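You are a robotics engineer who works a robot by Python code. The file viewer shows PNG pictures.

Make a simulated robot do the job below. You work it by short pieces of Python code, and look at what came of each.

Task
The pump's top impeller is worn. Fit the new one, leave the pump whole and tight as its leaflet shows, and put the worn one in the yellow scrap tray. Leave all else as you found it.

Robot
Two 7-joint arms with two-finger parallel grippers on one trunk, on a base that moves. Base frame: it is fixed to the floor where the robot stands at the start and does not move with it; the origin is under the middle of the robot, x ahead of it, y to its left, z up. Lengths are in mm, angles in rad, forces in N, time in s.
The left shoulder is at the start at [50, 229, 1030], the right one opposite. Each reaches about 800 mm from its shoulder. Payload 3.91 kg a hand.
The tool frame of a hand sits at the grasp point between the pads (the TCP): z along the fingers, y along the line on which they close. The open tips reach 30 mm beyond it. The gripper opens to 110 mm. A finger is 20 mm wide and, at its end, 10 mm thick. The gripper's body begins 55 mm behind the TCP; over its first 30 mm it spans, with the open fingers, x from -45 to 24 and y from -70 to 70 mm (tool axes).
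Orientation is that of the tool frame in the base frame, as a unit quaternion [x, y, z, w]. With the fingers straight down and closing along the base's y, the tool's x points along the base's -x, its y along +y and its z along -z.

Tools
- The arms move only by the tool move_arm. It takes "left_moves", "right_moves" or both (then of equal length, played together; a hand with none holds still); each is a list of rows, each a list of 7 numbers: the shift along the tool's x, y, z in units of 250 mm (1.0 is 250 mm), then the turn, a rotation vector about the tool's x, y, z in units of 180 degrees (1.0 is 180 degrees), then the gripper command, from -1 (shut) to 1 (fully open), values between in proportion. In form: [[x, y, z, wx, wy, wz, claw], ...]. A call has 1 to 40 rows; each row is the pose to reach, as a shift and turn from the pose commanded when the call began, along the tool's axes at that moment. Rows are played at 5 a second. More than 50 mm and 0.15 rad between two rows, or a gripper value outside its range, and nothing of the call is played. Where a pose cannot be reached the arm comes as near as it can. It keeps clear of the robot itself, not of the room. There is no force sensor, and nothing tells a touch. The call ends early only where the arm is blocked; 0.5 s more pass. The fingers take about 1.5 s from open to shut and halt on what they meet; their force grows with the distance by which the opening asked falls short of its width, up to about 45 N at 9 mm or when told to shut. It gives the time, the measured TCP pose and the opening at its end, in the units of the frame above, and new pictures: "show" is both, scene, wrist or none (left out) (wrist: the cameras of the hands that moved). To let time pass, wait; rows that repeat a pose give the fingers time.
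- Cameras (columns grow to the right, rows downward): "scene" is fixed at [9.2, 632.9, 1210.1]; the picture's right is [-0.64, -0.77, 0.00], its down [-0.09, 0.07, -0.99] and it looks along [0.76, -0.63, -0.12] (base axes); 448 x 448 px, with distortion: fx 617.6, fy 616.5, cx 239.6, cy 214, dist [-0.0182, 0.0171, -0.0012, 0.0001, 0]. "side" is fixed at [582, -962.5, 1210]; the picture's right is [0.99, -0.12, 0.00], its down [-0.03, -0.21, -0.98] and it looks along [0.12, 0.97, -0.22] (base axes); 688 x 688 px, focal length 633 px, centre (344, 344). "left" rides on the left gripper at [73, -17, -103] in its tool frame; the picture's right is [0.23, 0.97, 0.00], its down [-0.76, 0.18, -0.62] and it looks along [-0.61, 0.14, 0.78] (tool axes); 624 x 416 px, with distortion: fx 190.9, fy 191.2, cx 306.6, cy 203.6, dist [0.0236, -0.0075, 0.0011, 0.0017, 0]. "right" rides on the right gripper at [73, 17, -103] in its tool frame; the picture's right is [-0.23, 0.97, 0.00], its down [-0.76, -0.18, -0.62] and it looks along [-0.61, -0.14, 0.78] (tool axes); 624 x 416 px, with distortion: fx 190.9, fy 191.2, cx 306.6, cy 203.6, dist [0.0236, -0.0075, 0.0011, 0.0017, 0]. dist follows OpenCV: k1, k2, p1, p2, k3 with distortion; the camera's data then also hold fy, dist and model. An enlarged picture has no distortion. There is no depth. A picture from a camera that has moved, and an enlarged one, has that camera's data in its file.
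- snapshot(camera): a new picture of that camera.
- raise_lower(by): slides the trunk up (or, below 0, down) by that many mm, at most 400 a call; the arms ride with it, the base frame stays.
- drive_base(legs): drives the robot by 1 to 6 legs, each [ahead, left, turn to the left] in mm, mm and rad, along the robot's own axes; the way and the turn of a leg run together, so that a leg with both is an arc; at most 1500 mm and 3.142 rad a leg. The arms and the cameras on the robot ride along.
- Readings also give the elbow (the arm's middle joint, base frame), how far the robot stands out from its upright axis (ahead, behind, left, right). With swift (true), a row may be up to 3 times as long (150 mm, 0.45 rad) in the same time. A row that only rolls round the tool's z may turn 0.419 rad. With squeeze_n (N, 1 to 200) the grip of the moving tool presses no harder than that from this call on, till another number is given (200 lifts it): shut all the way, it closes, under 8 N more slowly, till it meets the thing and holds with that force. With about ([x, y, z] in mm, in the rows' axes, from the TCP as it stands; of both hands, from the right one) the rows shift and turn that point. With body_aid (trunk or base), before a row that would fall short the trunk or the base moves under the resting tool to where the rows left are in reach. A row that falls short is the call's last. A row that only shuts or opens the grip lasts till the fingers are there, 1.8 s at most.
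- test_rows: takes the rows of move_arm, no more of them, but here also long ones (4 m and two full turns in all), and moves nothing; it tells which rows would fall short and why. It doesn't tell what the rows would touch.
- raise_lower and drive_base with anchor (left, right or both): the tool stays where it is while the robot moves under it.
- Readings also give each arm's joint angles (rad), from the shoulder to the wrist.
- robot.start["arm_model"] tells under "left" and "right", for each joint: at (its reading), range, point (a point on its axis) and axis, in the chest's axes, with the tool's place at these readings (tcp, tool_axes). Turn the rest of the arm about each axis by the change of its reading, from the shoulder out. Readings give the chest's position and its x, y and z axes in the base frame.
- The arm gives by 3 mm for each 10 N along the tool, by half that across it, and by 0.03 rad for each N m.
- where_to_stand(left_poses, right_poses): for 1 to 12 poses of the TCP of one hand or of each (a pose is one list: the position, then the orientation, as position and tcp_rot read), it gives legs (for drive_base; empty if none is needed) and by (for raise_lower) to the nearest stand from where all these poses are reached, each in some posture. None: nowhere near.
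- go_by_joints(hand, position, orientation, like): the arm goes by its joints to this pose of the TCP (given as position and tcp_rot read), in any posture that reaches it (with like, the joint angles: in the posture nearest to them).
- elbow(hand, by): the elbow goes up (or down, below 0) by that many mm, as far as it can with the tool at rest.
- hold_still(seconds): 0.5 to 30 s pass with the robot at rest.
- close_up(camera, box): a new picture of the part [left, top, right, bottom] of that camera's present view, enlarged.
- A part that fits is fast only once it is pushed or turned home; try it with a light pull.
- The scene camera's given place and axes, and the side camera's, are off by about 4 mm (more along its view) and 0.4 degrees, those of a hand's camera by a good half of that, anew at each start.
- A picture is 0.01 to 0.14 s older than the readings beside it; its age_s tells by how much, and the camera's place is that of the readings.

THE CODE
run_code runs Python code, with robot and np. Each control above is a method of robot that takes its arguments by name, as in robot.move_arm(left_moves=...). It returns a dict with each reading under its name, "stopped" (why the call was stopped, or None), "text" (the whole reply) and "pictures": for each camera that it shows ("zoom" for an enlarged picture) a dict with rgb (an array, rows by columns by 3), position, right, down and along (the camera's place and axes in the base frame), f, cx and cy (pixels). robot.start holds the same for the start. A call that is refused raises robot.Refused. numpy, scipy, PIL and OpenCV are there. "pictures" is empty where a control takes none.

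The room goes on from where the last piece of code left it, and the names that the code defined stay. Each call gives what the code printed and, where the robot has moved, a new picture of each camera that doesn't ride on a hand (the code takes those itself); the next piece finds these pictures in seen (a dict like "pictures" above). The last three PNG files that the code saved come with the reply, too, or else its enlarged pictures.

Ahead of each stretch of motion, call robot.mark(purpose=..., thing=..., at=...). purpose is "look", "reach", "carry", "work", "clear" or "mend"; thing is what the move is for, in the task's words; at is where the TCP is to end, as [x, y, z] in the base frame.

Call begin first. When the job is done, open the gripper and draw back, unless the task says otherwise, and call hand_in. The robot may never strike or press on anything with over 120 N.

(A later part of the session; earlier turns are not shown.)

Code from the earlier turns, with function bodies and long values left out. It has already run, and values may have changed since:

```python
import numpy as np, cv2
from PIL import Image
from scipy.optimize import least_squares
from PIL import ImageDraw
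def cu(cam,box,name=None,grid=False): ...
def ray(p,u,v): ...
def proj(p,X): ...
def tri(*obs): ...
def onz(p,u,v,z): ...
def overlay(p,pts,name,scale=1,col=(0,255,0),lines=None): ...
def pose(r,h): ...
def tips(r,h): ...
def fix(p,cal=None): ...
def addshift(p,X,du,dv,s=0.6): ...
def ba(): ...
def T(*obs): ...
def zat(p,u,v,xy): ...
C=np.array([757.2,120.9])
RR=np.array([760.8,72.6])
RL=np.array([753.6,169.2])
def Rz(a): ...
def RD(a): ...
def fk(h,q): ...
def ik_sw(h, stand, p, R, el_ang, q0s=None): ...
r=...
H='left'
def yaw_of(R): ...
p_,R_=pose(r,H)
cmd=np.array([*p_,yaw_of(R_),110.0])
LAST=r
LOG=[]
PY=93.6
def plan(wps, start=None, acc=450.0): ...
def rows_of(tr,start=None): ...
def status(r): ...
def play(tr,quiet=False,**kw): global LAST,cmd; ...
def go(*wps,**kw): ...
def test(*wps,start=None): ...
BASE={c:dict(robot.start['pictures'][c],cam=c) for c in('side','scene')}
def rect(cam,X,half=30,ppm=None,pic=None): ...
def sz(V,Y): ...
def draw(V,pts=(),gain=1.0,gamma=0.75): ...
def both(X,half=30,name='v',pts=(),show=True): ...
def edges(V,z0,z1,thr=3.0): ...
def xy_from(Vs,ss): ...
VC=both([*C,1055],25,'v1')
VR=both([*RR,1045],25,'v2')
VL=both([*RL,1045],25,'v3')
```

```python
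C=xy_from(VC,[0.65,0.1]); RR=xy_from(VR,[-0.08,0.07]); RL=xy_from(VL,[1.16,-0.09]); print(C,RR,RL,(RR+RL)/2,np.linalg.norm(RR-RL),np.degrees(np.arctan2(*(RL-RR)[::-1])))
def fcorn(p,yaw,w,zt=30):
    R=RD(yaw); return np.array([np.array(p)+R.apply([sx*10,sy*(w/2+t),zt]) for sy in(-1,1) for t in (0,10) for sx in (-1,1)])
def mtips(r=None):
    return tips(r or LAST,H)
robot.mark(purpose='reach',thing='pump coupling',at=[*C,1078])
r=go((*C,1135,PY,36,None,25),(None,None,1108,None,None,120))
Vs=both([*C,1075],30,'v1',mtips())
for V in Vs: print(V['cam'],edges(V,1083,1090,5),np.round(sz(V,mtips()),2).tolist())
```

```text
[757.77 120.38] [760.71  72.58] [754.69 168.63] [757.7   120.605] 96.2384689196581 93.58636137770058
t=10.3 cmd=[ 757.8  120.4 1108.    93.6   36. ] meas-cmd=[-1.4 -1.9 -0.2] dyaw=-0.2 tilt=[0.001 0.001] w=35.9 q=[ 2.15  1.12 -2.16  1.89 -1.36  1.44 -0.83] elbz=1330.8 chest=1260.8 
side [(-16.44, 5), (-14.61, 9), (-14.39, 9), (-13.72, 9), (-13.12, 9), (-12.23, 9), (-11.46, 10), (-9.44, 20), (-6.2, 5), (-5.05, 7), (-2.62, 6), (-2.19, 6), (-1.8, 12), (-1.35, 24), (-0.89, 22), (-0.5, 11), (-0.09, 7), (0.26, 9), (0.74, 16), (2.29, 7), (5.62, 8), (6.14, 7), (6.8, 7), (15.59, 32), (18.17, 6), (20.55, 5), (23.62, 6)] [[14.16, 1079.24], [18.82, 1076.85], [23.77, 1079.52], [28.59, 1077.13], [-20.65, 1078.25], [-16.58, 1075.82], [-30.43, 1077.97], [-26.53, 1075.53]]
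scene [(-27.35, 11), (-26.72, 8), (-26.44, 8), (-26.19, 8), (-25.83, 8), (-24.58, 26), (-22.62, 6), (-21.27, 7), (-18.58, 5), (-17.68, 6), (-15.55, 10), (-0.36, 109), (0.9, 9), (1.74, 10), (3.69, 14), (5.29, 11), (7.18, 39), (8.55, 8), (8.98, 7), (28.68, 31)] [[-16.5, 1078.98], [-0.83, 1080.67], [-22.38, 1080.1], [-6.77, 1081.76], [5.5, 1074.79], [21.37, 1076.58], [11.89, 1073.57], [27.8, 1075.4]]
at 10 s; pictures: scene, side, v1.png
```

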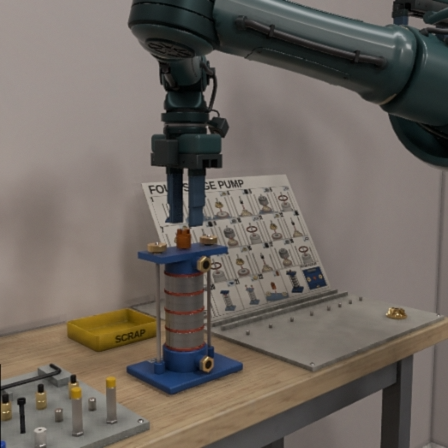

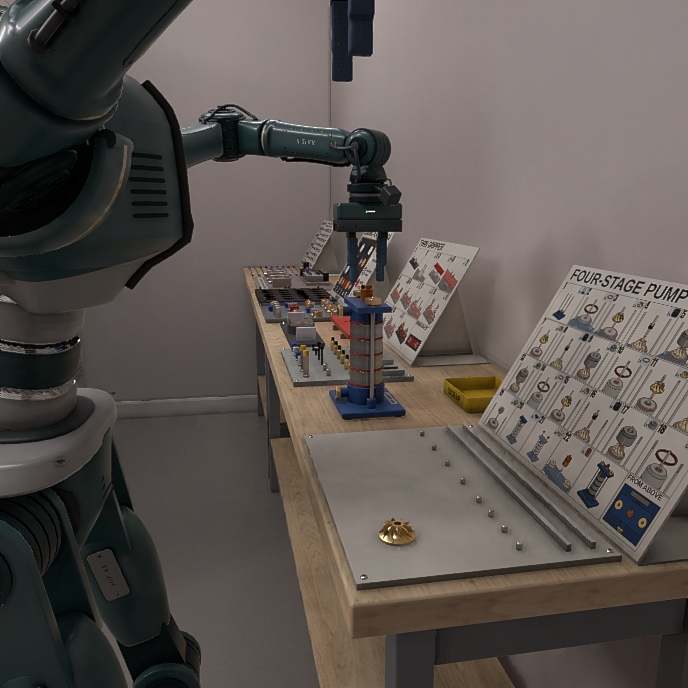

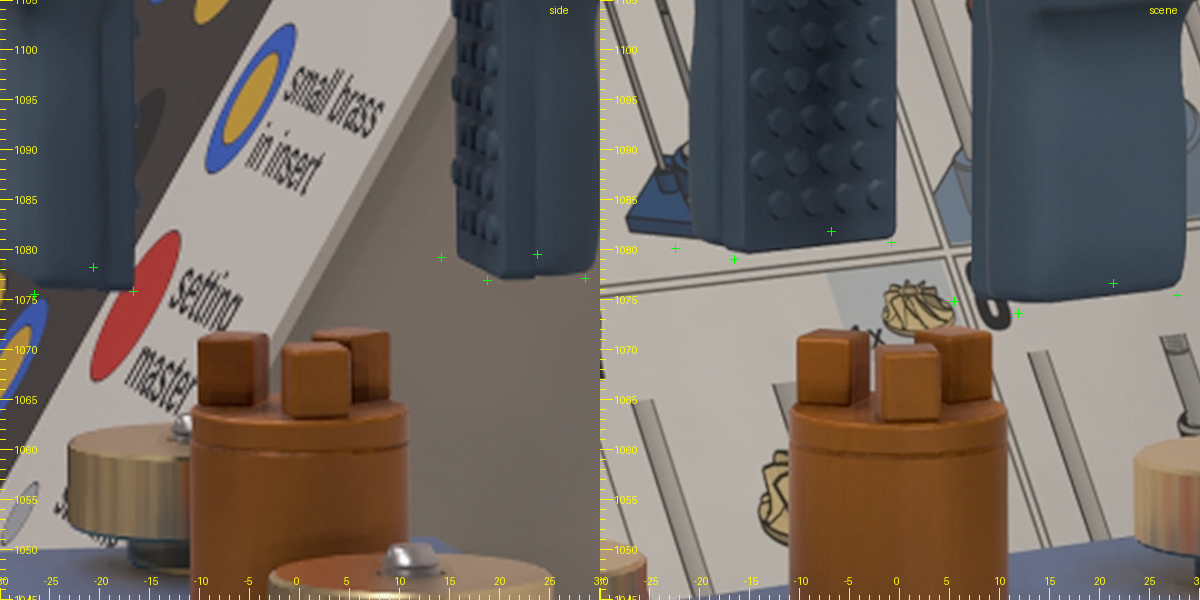

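```python
def fpos(Vs,inner,yaw=None,w=None,z=None):
    """finger centre from the inner silhouette edges [(l,r) side,(l,r) scene] -> xy"""
    yaw=cmd[3] if yaw is None else yaw; w=LAST[H+'_grip_width'] if w is None else w
    def f(xy):
        c=fcorn([*xy,cmd[2]],yaw,w+1.4); o=[]
        for V,ob in zip(Vs,inner):
            s=sz(V,c)[:,0]; a,b=s[:4],s[4:]
            if a.mean()>b.mean(): a,b=b,a
            o.append((a.max()+b.min())/2-np.mean(ob))
        return o
    return least_squares(f,cmd[:2]).x.round(2)
a=fpos(Vs,[(-16.44,15.8),(-0.36,7.18)]); OFF=np.r_[cmd[:2]-a,0]; print(a,OFF)
def W(xy): return np.array(xy[:2])+OFF[:2]
r=go((*W(C),1098,None,None,100,8),(None,None,1078,None,None,100))
Vs=both([*C,1060],30,'v1',mtips())
for V in Vs: print(V['cam'],edges(V,1074,1080,5))
```

```text
[757.07 116.82] [0.7  3.56 0.  ]
t=11.3 cmd=[ 758.5  123.9 1078.    93.6   36. ] meas-cmd=[-0.1 -0.5  1.1] dyaw=-0.2 tilt=[0.001 0.001] w=35.9 q=[ 2.08  1.13 -2.18  1.89 -1.41  1.38 -0.84] elbz=1322.9 chest=1260.8 
side [(-16.05, 41), (-13.8, 12), (-13.48, 12), (-13.04, 13), (-12.53, 30), (-12.02, 26), (-11.55, 24), (-11.06, 19), (-10.62, 15), (-10.15, 10), (-9.77, 11), (-9.26, 12), (-8.26, 13), (-7.6, 13), (-7.02, 24), (-6.52, 14), (-5.99, 21), (-0.85, 5), (0.8, 9), (1.14, 10), (1.55, 9), (15.45, 12), (15.9, 33), (17.37, 7), (18.89, 6), (20.49, 5), (23.78, 7)]
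scene [(-28.61, 8), (-26.52, 14), (-25.75, 36), (-20.71, 8), (-5.74, 6), (-5.33, 111), (-1.55, 16), (-0.88, 12), (-0.45, 6), (0.41, 20), (0.95, 12), (1.87, 68), (3.1, 10), (3.54, 7), (26.73, 91)]
at 11 s; pictures: scene, side, v1.png
```

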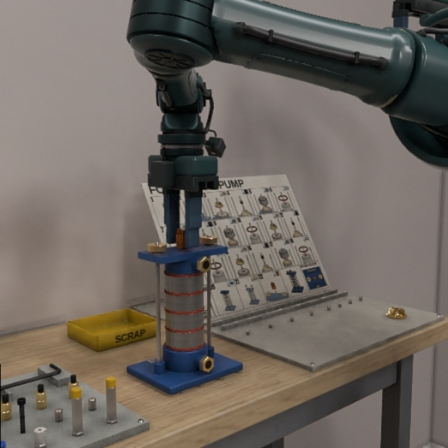

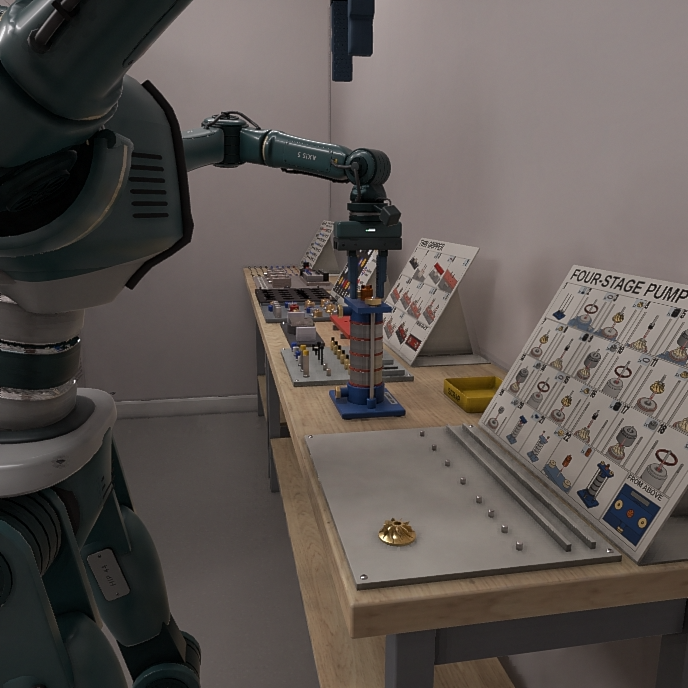

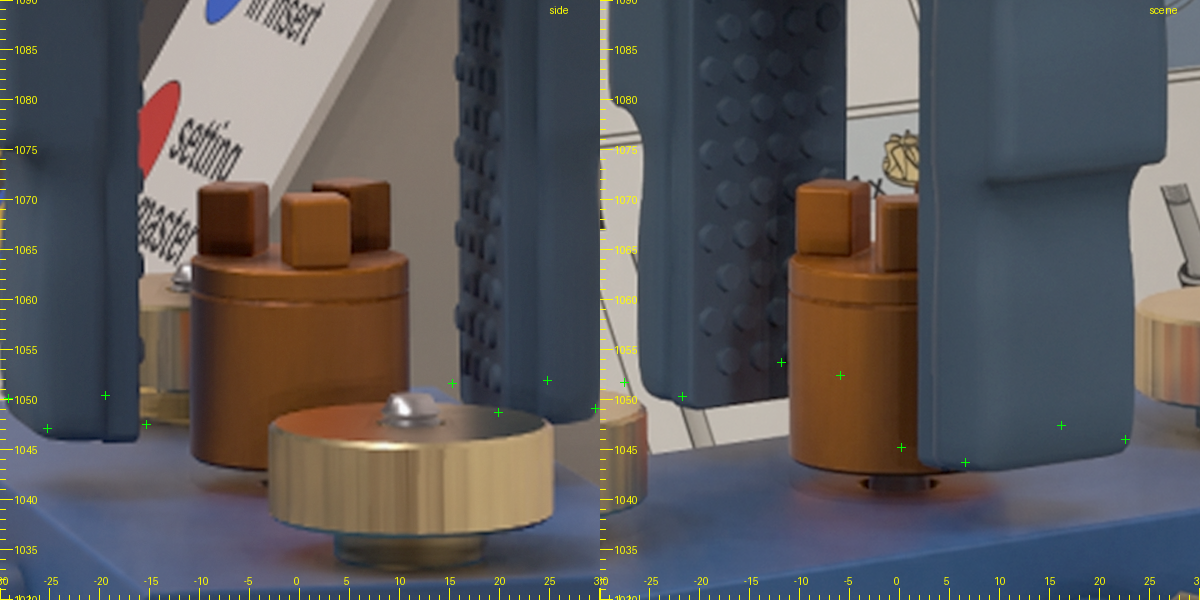

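```python
a=fpos(Vs,[(-16.05,16.0),(-5.33,1.87)]); print(a,a-C)
def grip(w,n=1,**kw):
    q=cmd.copy(); q[4]=w; return play(np.array([q]*n),**kw)
FB=np.array([700,115,856.]); VB0=both([707,48,860],20,'vb0',show=False)
if np.linalg.norm(a-C)<0.7:
    robot.mark(purpose='work',thing='pump coupling',at=[*C,1086])
    grip(0)
    go((None,None,1086,None,None,25))
    Vs=both([*C,1055],30,'v1'); VB=both([707,48,860],20,'v2')
```

```text
[758.25 122.25] [0.48 1.87]
at 11 s; pictures: 060_zoom.png, 061_zoom.png
```

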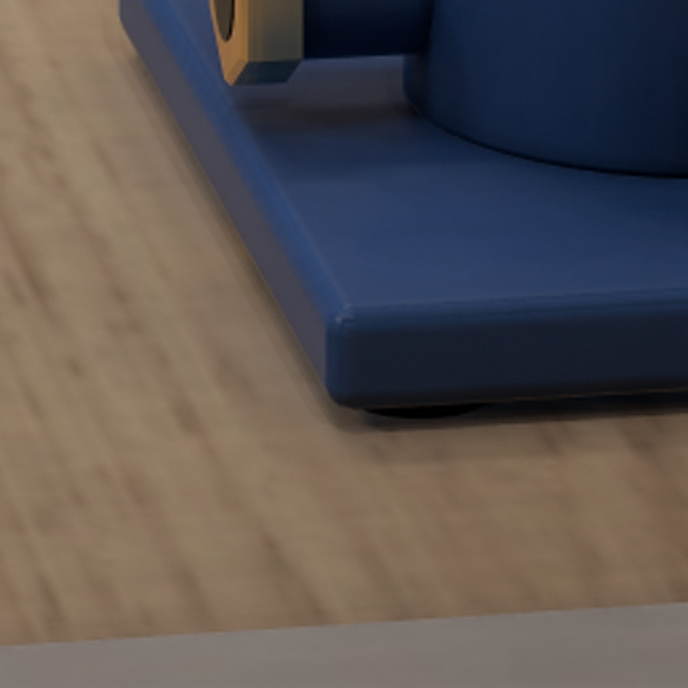

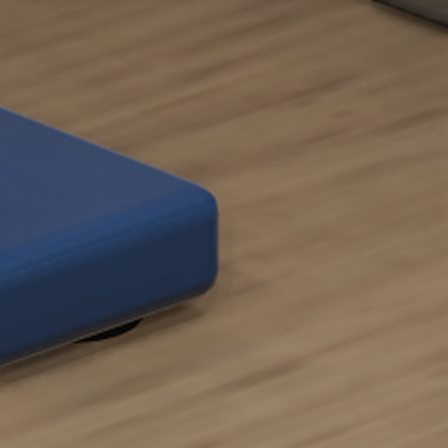

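```python
q=cmd.copy(); q[:2]-=(a-C); q[4]=30
r=play(np.array([q,q]))
Vs=both([*C,1060],30,'v1',mtips())
for V in Vs: print(V['cam'],edges(V,1074,1080,8))
```

```text
t=11.8 cmd=[ 758.   122.1 1078.    93.6   30. ] meas-cmd=[ 0.4 -1.   1.1] dyaw=-0.3 tilt=[0.001 0.001] w=29.8 q=[ 2.08  1.12 -2.17  1.89 -1.41  1.38 -0.83] elbz=1322.9 chest=1260.8 
side [(-29.66, 26), (-12.58, 66), (-11.99, 24), (-11.55, 24), (-11.06, 19), (-10.62, 16), (-10.15, 10), (-9.77, 11), (-9.26, 12), (-8.25, 13), (-7.6, 13), (-7.02, 24), (-6.52, 15), (-5.99, 21), (0.78, 10), (1.21, 10), (1.61, 10), (13.09, 12), (13.58, 39), (21.46, 8)]
scene [(-24.88, 8), (-22.85, 13), (-21.94, 33), (-1.51, 72), (-0.9, 12), (0.4, 18), (0.95, 11), (2.1, 56), (3.34, 10), (26.87, 71)]
at 12 s; pictures: scene, side, v1.png
```

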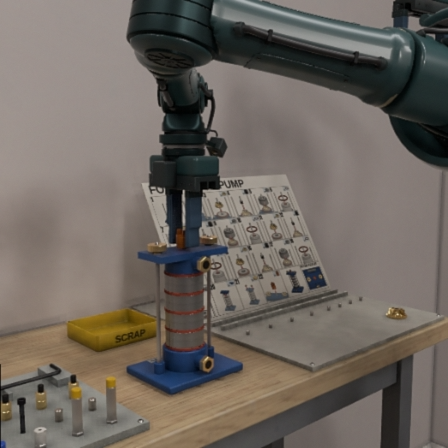

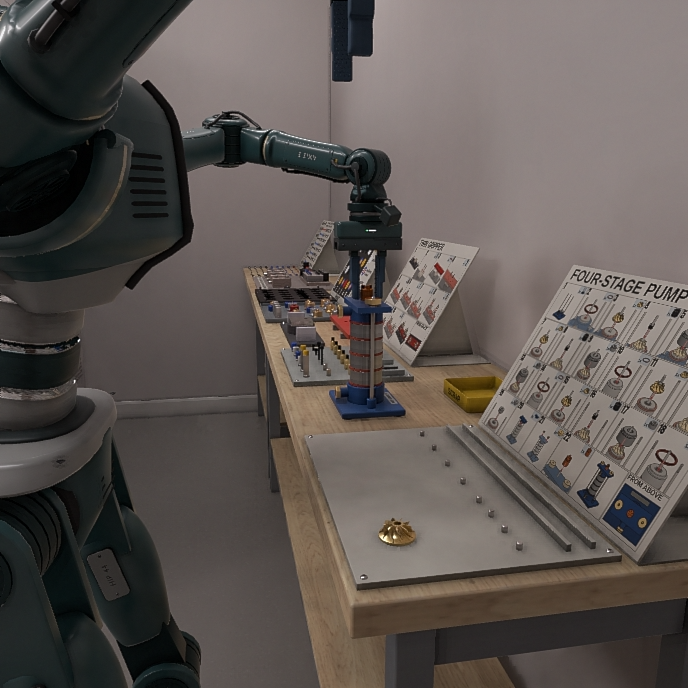

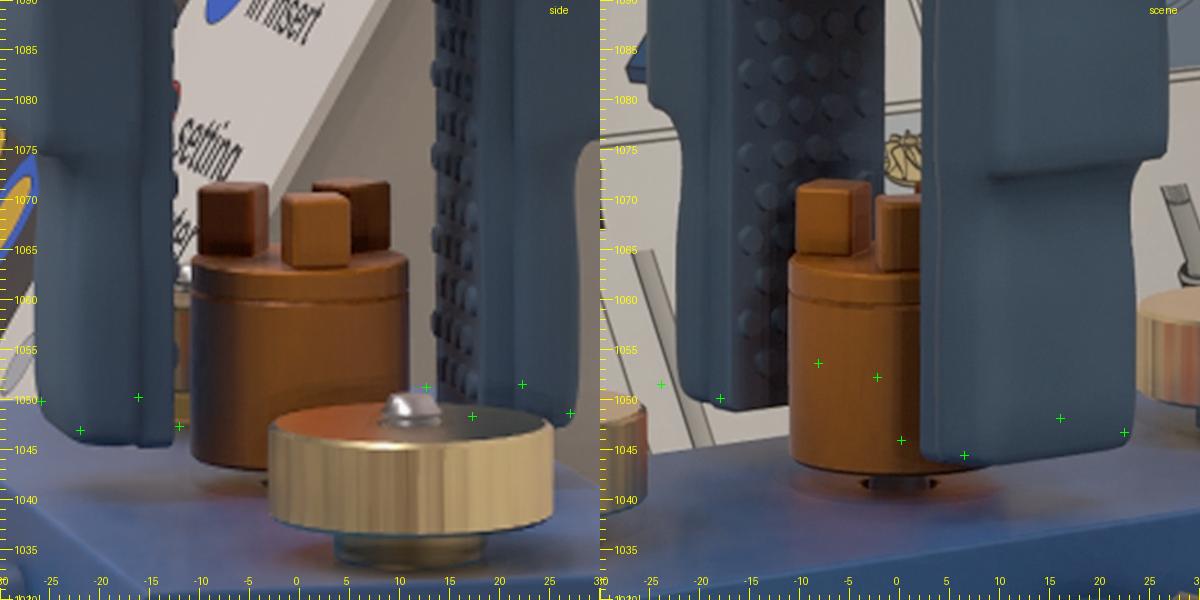

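```python
a=fpos(Vs,[(-12.58,13.58),(-1.51,2.1)]); print(a,a-C,'actual-cmd',a-cmd[:2])
if np.linalg.norm(a-C)<0.8:
    CPL_PUMP=cmd.copy()
    robot.mark(purpose='work',thing='pump coupling',at=[*C,1086])
    grip(0)
    go((None,None,1086,None,None,25))
    Vs=both([*C,1055],30,'v1'); VB=both([707,48,860],20,'v2')
    for A,B in zip(VB0,VB): print(cv2.phaseCorrelate(cv2.cvtColor(A['im'],cv2.COLOR_RGB2GRAY).astype(float),cv2.cvtColor(B['im'],cv2.COLOR_RGB2GRAY).astype(float)))
```

```text
[758.32 119.69] [ 0.55 -0.69] actual-cmd [ 0.33 -2.38]
at 12 s; pictures: none, as the robot has not moved
```

```python
def shift(A,B):
    g=lambda V:cv2.cvtColor(V['im'],cv2.COLOR_RGB2GRAY).astype(np.float32)
    M=np.eye(2,3,dtype=np.float32)
    try: cc,M=cv2.findTransformECC(cv2.GaussianBlur(g(A),(0,0),3),cv2.GaussianBlur(g(B),(0,0),3),M,cv2.MOTION_TRANSLATION)
    except Exception as e: return None
    return (round(float(M[0,2]/A['ppm']),2),round(float(-M[1,2]/A['ppm']),2),round(cc,3))
def foot():
    VB=both([707,48,860],20,show=False); print('foot shift (s,z):',[shift(A,B) for A,B in zip(VB0,VB)])
robot.mark(purpose='work',thing='pump coupling',at=[*C,1086])
cmd_prev=cmd.copy()
q=cmd.copy(); q[0]-=0.3; q[1]+=0.3; q[4]=0; play(np.array([q]))
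CPL_PUMP=cmd.copy()
go((None,None,1086,None,None,25))
Vs=both([*C,1055],30,'v1'); foot()
```

```text
t=13.0 cmd=[ 757.7  122.4 1078.    93.6    0. ] meas-cmd=[-0.4 -2.1 -1.2] dyaw=-0.3 tilt=[0. 0.] w=21.0 q=[ 2.08  1.12 -2.17  1.89 -1.41  1.38 -0.83] elbz=1322.3 chest=1261.1 
t=13.9 cmd=[ 757.7  122.4 1086.    93.6    0. ] meas-cmd=[-0.9 -1.1 -1.4] dyaw=-0.4 tilt=[ 0.006 -0.003] w=21.0 q=[ 2.09  1.13 -2.16  1.9  -1.4   1.39 -0.83] elbz=1321.6 chest=1261.2 
foot shift (s,z): [(-0.0, 0.0, 1.0), (-0.0, -0.0, 1.0)]
at 14 s; pictures: scene, side, v1.png
```

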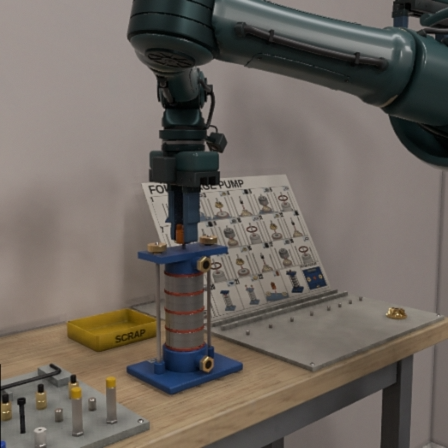

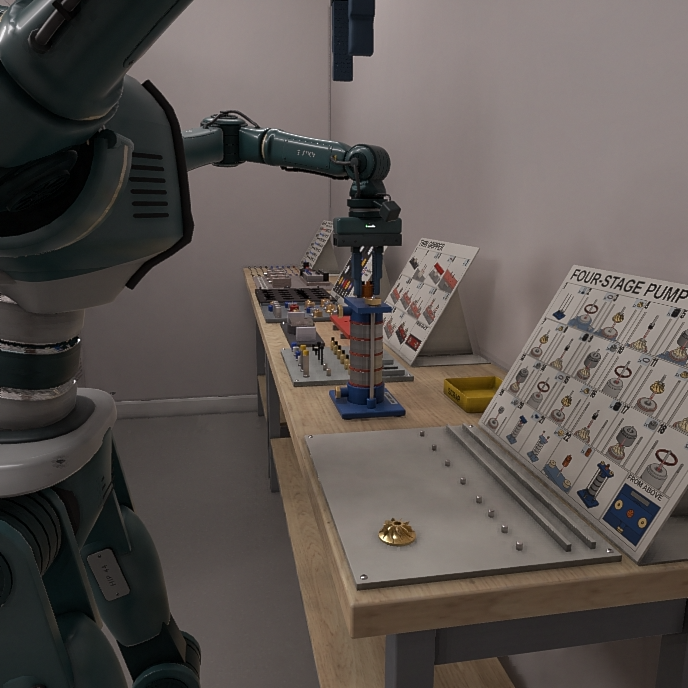

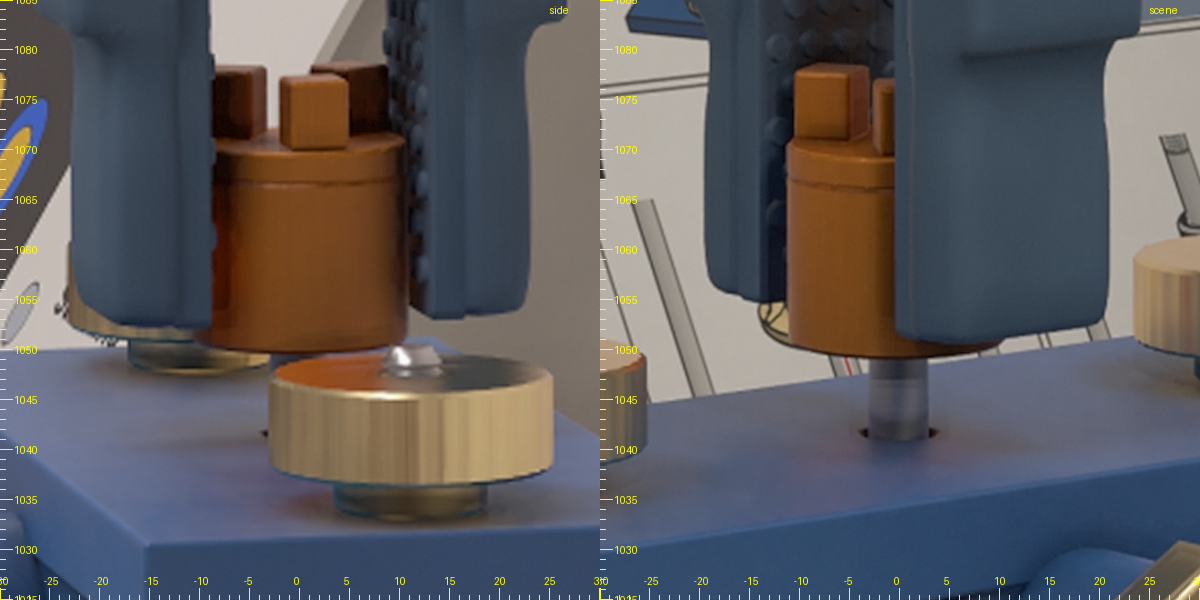

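```python
PK={'coupling':(692,-285),'nutR':(687,-195),'nutL':(685,-155),'cover':(765,-240),'snut':(682,-115),'casing':(762,-115),'spacer':(680,-72)}
robot.mark(purpose='carry',thing='pump coupling',at=[*PK['coupling'],891])
r=go((None,None,1098,None,None,45),(None,None,1122,None,None,120,18),(740,0,1112,None,None,230,60),(*PK['coupling'],935,None,None,230,25),(None,None,896,None,None,90))
Vs=both([*PK['coupling'],875],30,'v1',mtips())
VC=both([*C,1050],25,'v2')
```

```text
t=17.2 cmd=[ 692.  -285.   896.    93.6    0. ] meas-cmd=[ 0.5 -0.8 -1.9] dyaw=-0.4 tilt=[0.001 0.001] w=21.0 q=[ 1.56 -0.11 -2.13  1.53 -1.56  1.02  0.12] elbz=1241.7 chest=1256.1
at 17 s; pictures: scene, side, v1.png, v2.png
```

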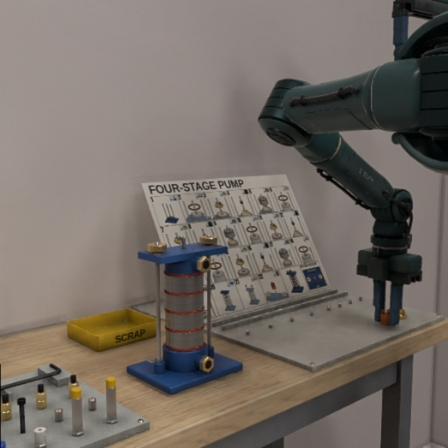

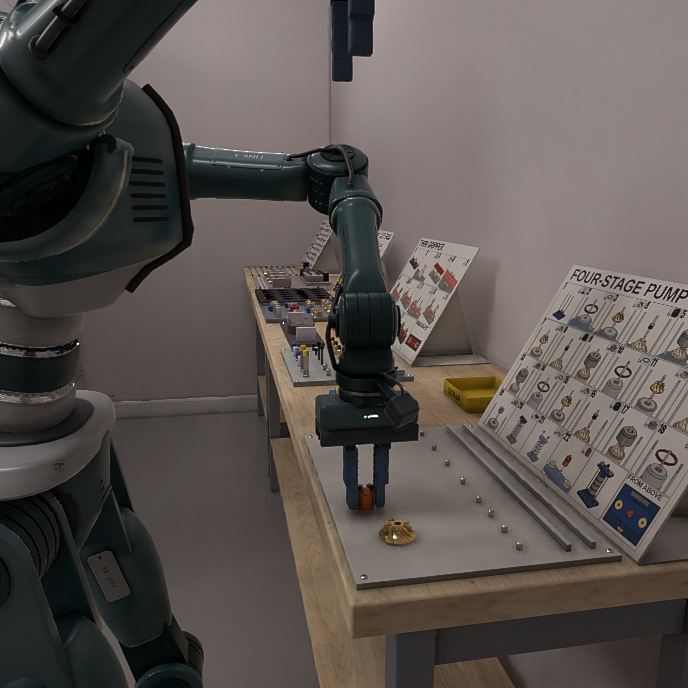

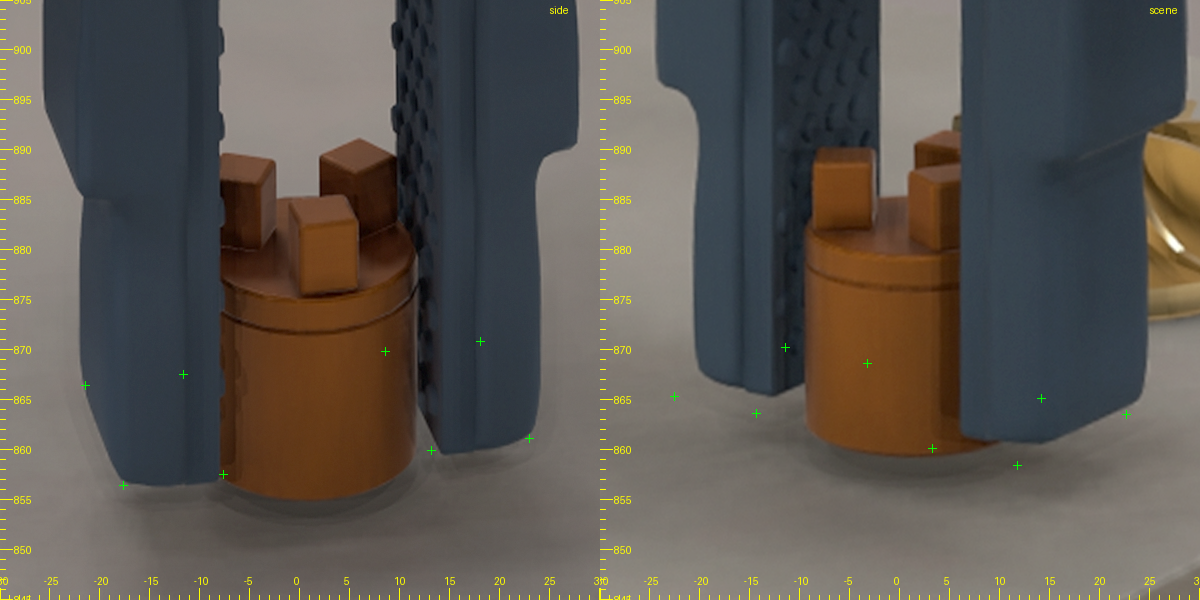

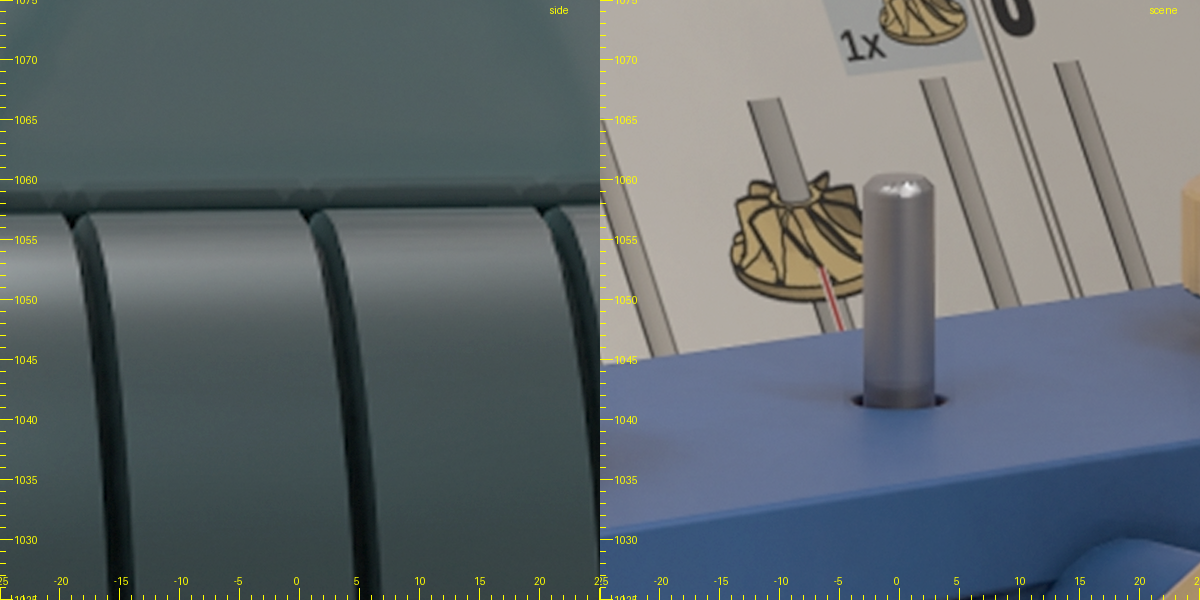

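```python
go((None,None,891,None,None,30),quiet=True)
PLACED={'coupling':cmd.copy()}
robot.mark(purpose='clear',thing='pump coupling',at=[*PK['coupling'],935])
grip(36,quiet=True)
OFF=np.array([0.1,2.2,0])
robot.mark(purpose='reach',thing='right thumb nut',at=[*RR,1074.5])
r=go((None,None,945,None,None,150,20),(735,-20,1112,25,38,230,50),(*W(RR),1112,3.6,38,230,15),(None,None,1092,None,None,90))
Vs=both([*RR,1060],35,'v1',mtips())
for V in Vs: print(V['cam'],edges(V,1066,1072,8),np.round(sz(V,fcorn(cmd[:3]-OFF,cmd[3],39.4))[:,0],2))
both([*PK['coupling'],870],25,'v2');
```

```text
t=22.3 cmd=[ 760.8   74.8 1092.     3.6   38. ] meas-cmd=[ 1.9 -1.7  0.3] dyaw=-0.2 tilt=[0.004 0.   ] w=38.1 q=[ 1.99  1.03 -2.01  1.92 -1.4   1.43 -2.26] elbz=1323.9 chest=1259.4 
side [(-34.66, 10), (-34.38, 11), (-32.83, 15), (-24.83, 8), (-24.46, 8), (-24.05, 8), (-23.32, 10), (-22.38, 8), (-21.42, 23), (-20.5, 21), (-14.45, 33), (-13.28, 9), (-12.37, 9), (-3.74, 21), (18.29, 29), (30.94, 9), (31.46, 10), (32.81, 18)] [ 14.53  -5.26  17.05  -2.92   5.05 -14.07   2.75 -16.21]
scene [(-33.87, 11), (-32.05, 10), (-29.91, 24), (-28.83, 23), (-9.01, 83), (-8.05, 9), (-2.88, 18), (-2.29, 13), (-1.3, 14), (-0.78, 10), (0.48, 9), (3.02, 12), (5.8, 11), (8.72, 85), (21.32, 8), (28.29, 35)] [  8.36  21.37  15.71  28.75 -21.61  -8.73 -29.47 -16.64]
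at 22 s; pictures: scene, side, v1.png, v2.png
```

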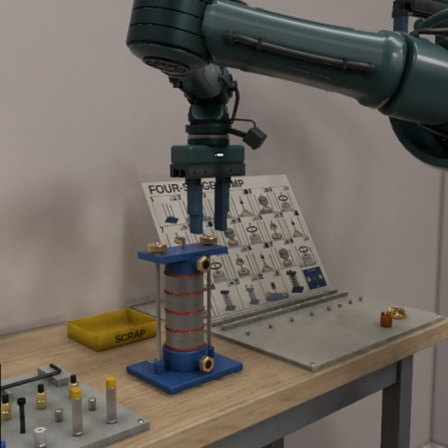

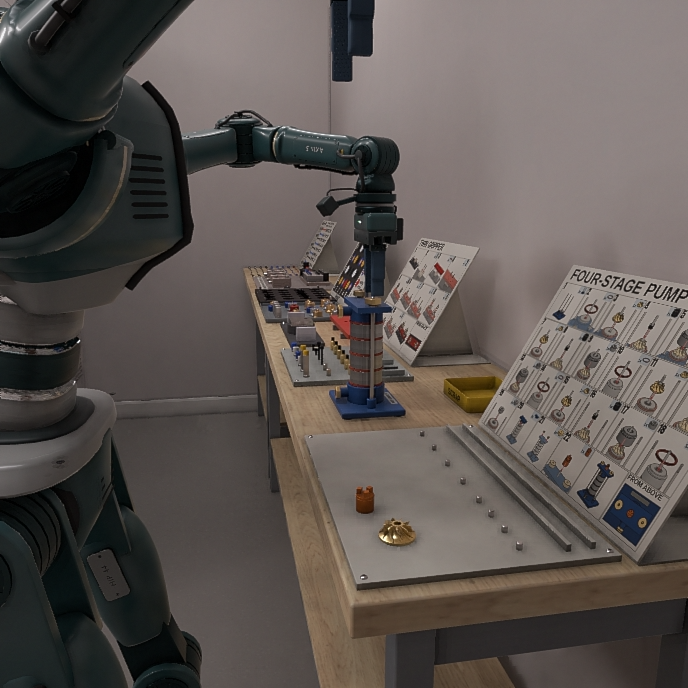

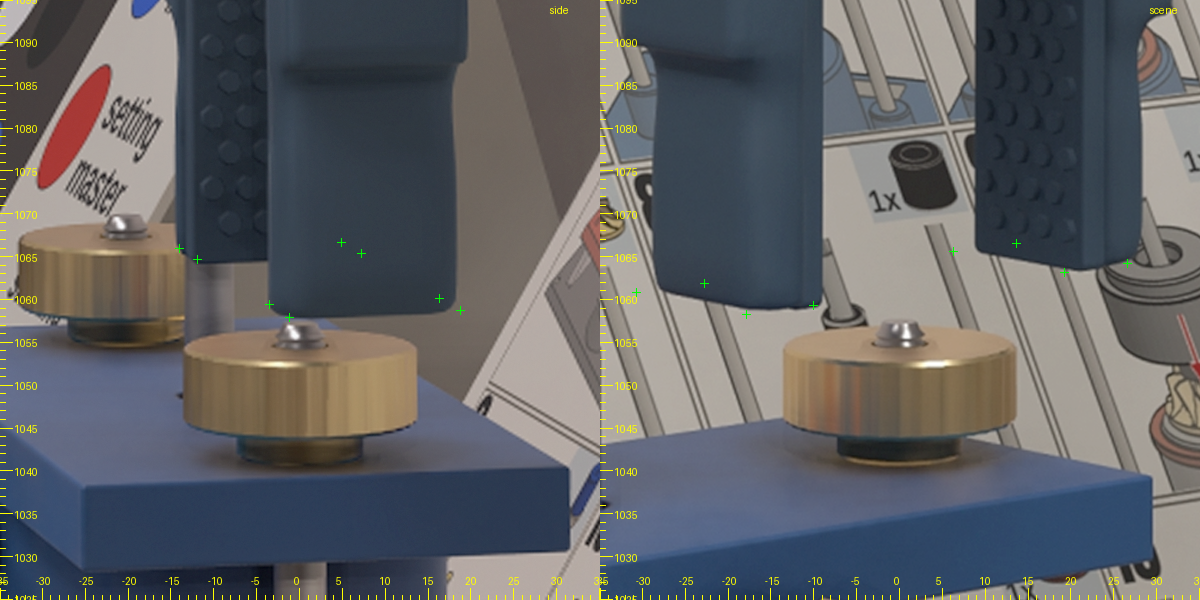

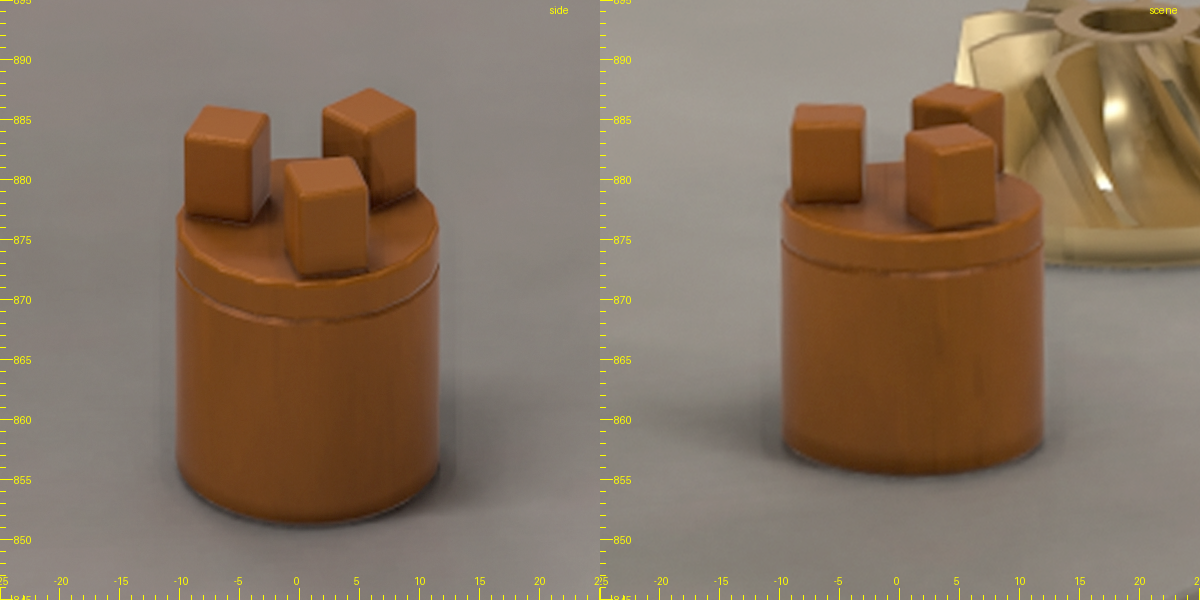

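```python
def sol(Vs,ds): return np.linalg.solve(np.array([V['e'][:2] for V in Vs]),np.array(ds,float))
d=sol(Vs,[1.4,0.04]); print(d)
r=go((*(cmd[:2]-d),1074.5,None,36,60))
Vs=both([*RR,1060],35,'v1',mtips())
for V in Vs: print(V['cam'],edges(V,1060,1066,8),np.round(sz(V,fcorn([*RR,cmd[2]],cmd[3],37.4))[:,0],2))
```

```text
[ 1.25059718 -0.9838141 ]
t=23.2 cmd=[ 759.6   75.8 1074.5    3.6   36. ] meas-cmd=[ 0.6 -2.  -0.4] dyaw=-0.2 tilt=[0.004 0.002] w=36.0 q=[ 1.95  1.04 -2.02  1.93 -1.44  1.39 -2.26] elbz=1315.1 chest=1259.4 
side [(-34.12, 14), (-33.66, 9), (-32.98, 46), (-32.37, 8), (-29.76, 10), (-28.05, 9), (-24.22, 8), (-17.64, 18), (-16.4, 31), (-15.18, 10), (-14.23, 10), (-6.24, 21), (15.38, 29), (26.16, 8), (28.8, 8)] [ 14.28  -5.5   16.79  -3.16   5.29 -13.86   2.98 -16.  ]
scene [(-32.83, 10), (-30.09, 10), (-29.22, 11), (-28.06, 11), (-27.31, 65), (-7.73, 63), (-6.02, 8), (3.97, 12), (6.15, 9), (7.96, 11), (8.47, 105), (21.1, 9), (23.59, 11), (27.95, 19), (29.28, 10), (32.96, 12)] [  7.62  20.63  14.98  28.02 -20.83  -7.94 -28.68 -15.84]
at 23 s; pictures: scene, side, v1.png
```

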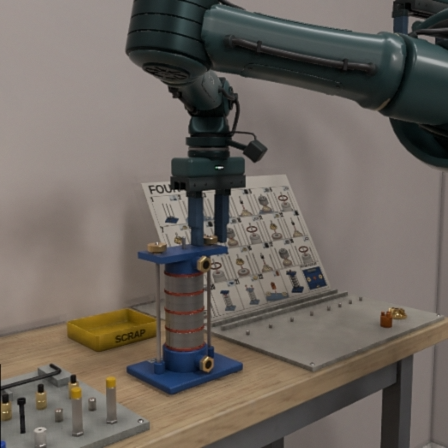

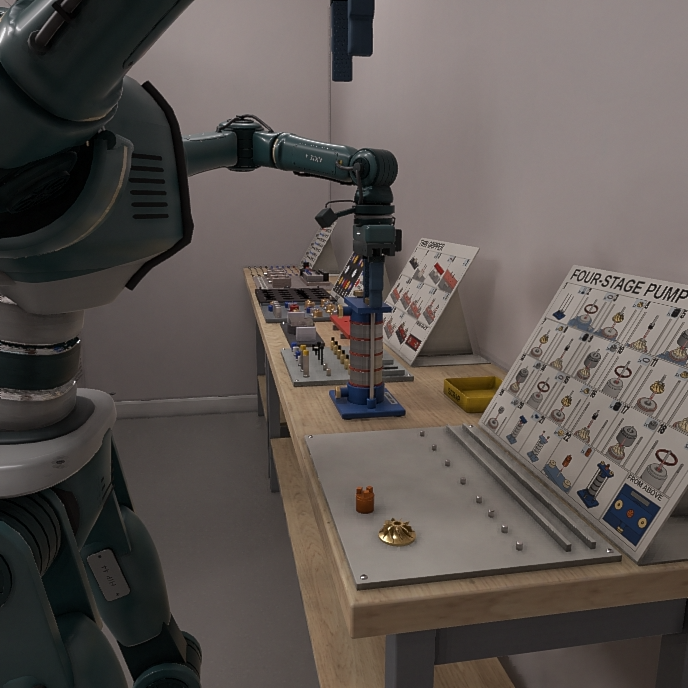

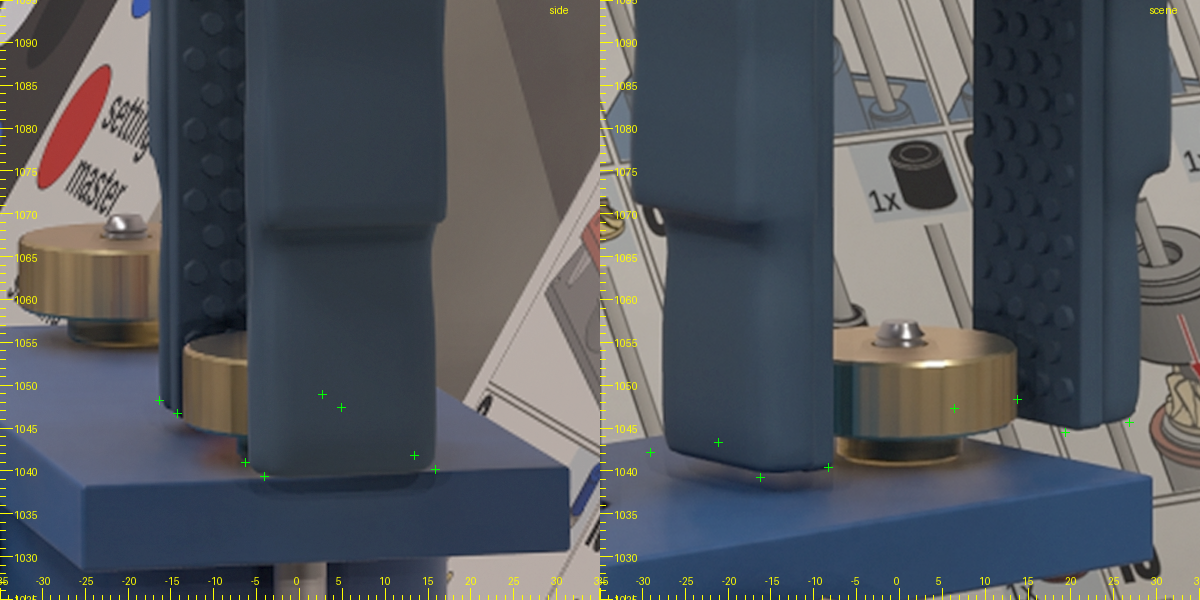

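```python
d=sol(Vs,[-0.87,0.53]); print(d)
robot.mark(purpose='work',thing='right thumb nut',at=[*RR,1074.5])
q=cmd.copy(); q[:2]-=0.75*d; q[4]=0; play(np.array([q]))
go((None,None,1074.7,cmd[3]+25,None,150))
foot()
Vs=both([*RR,1055],30,'v1')
```

```text
[-0.88325099 -0.00189646]
t=24.0 cmd=[ 760.2   75.8 1074.5    3.6    0. ] meas-cmd=[ 0.1 -1.9 -0.3] dyaw=-0.2 tilt=[0.004 0.   ] w=25.6 q=[ 1.95  1.04 -2.02  1.93 -1.44  1.39 -2.26] elbz=1315.1 chest=1259.4 
t=25.6 cmd=[ 760.2   75.8 1074.7   28.6    0. ] meas-cmd=[ 0.3 -2.2 -0.5] dyaw=-0.2 tilt=[-0.     0.002] w=25.6 q=[ 1.98  1.03 -2.05  1.92 -1.42  1.38 -1.83] elbz=1319.9 chest=1257.4 
foot shift (s,z): [(-0.01, 0.0, 1.0), (-0.01, 0.0, 1.0)]
at 26 s; pictures: scene, side, v1.png
```

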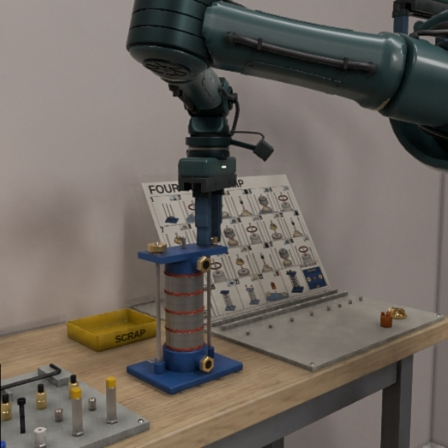

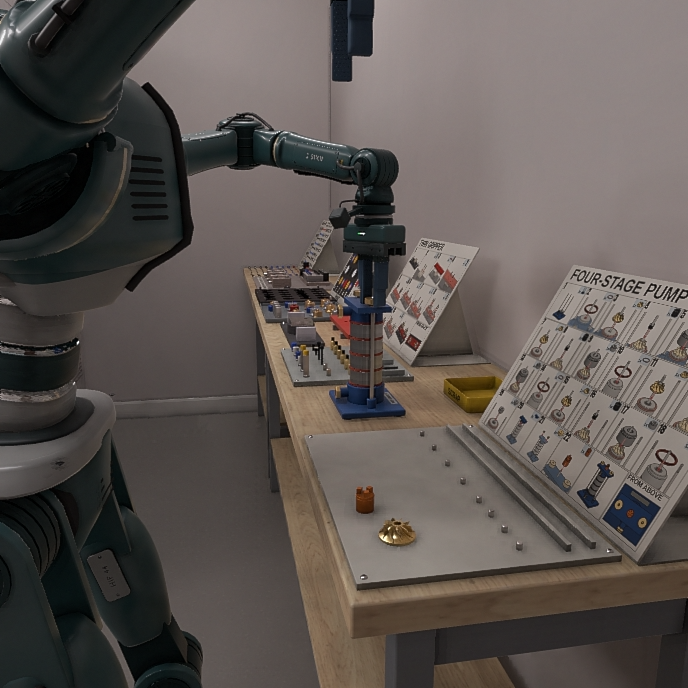

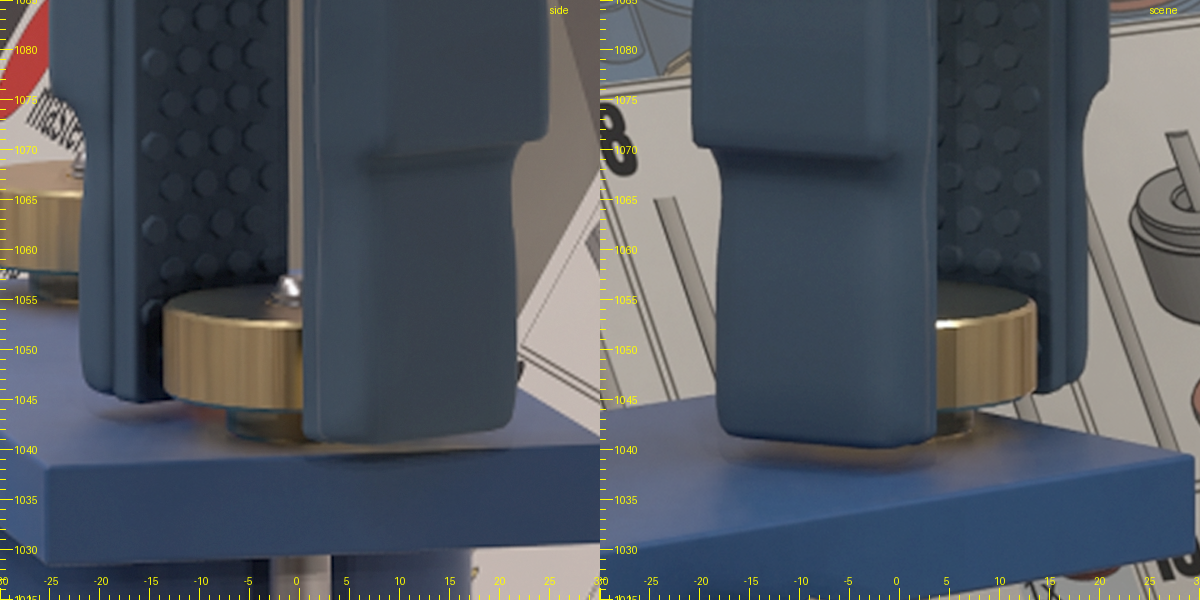

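```python
def roll_tr(y1,dz=0,w=None,step=23.,start=None):
    c=np.array(cmd if start is None else start,float); d=y1-c[3]
    n=int(np.ceil(abs(d)/step+1.0)); wt=np.ones(n)
    if n>2: wt[0]=wt[-1]=0.5
    f=np.cumsum(wt)/wt.sum(); tr=np.tile(c,(n,1)); tr[:,3]=c[3]+d*f; tr[:,2]=c[2]+dz*f
    if w is not None: tr[:,4]=w
    return tr
try:
    play(roll_tr(273.6,0.9))
except robot.Refused as e:
    print('refused',e); play(roll_tr(273.6,0))
foot()
Vs=both([*RR,1055],25,'v1')
for V in Vs: print(V['cam'],edges(V,1062,1068,8),np.round(sz(V,fcorn([*RR,cmd[2]],cmd[3],27))[:,0],2))
```

```text
t=28.4 cmd=[ 760.2   75.8 1075.6  273.6    0. ] meas-cmd=[ 0.4 -1.3 -0.4] dyaw=0.3 tilt=[0.001 0.007] w=25.6 q=[ 2.07  1.   -2.18  1.92 -1.38  1.32  2.45] elbz=1334.7 chest=1257.7 
foot shift (s,z): [(0.0, 0.0, 1.0), (-0.01, -0.0, 0.999)]
side [(-11.4, 35), (-9.47, 8), (-7.77, 8), (10.77, 25)] [-10.95 -15.36 -20.84 -25.08  15.55  10.68  25.28  20.25]
scene [(-24.48, 17), (-23.43, 10), (-22.13, 61), (-1.56, 126), (0.89, 119), (21.71, 100), (22.99, 34), (23.76, 27)] [ 16.43   1.14  23.12   7.8   -1.1  -16.3   -7.4  -22.56]
at 28 s; pictures: scene, side, v1.png
```

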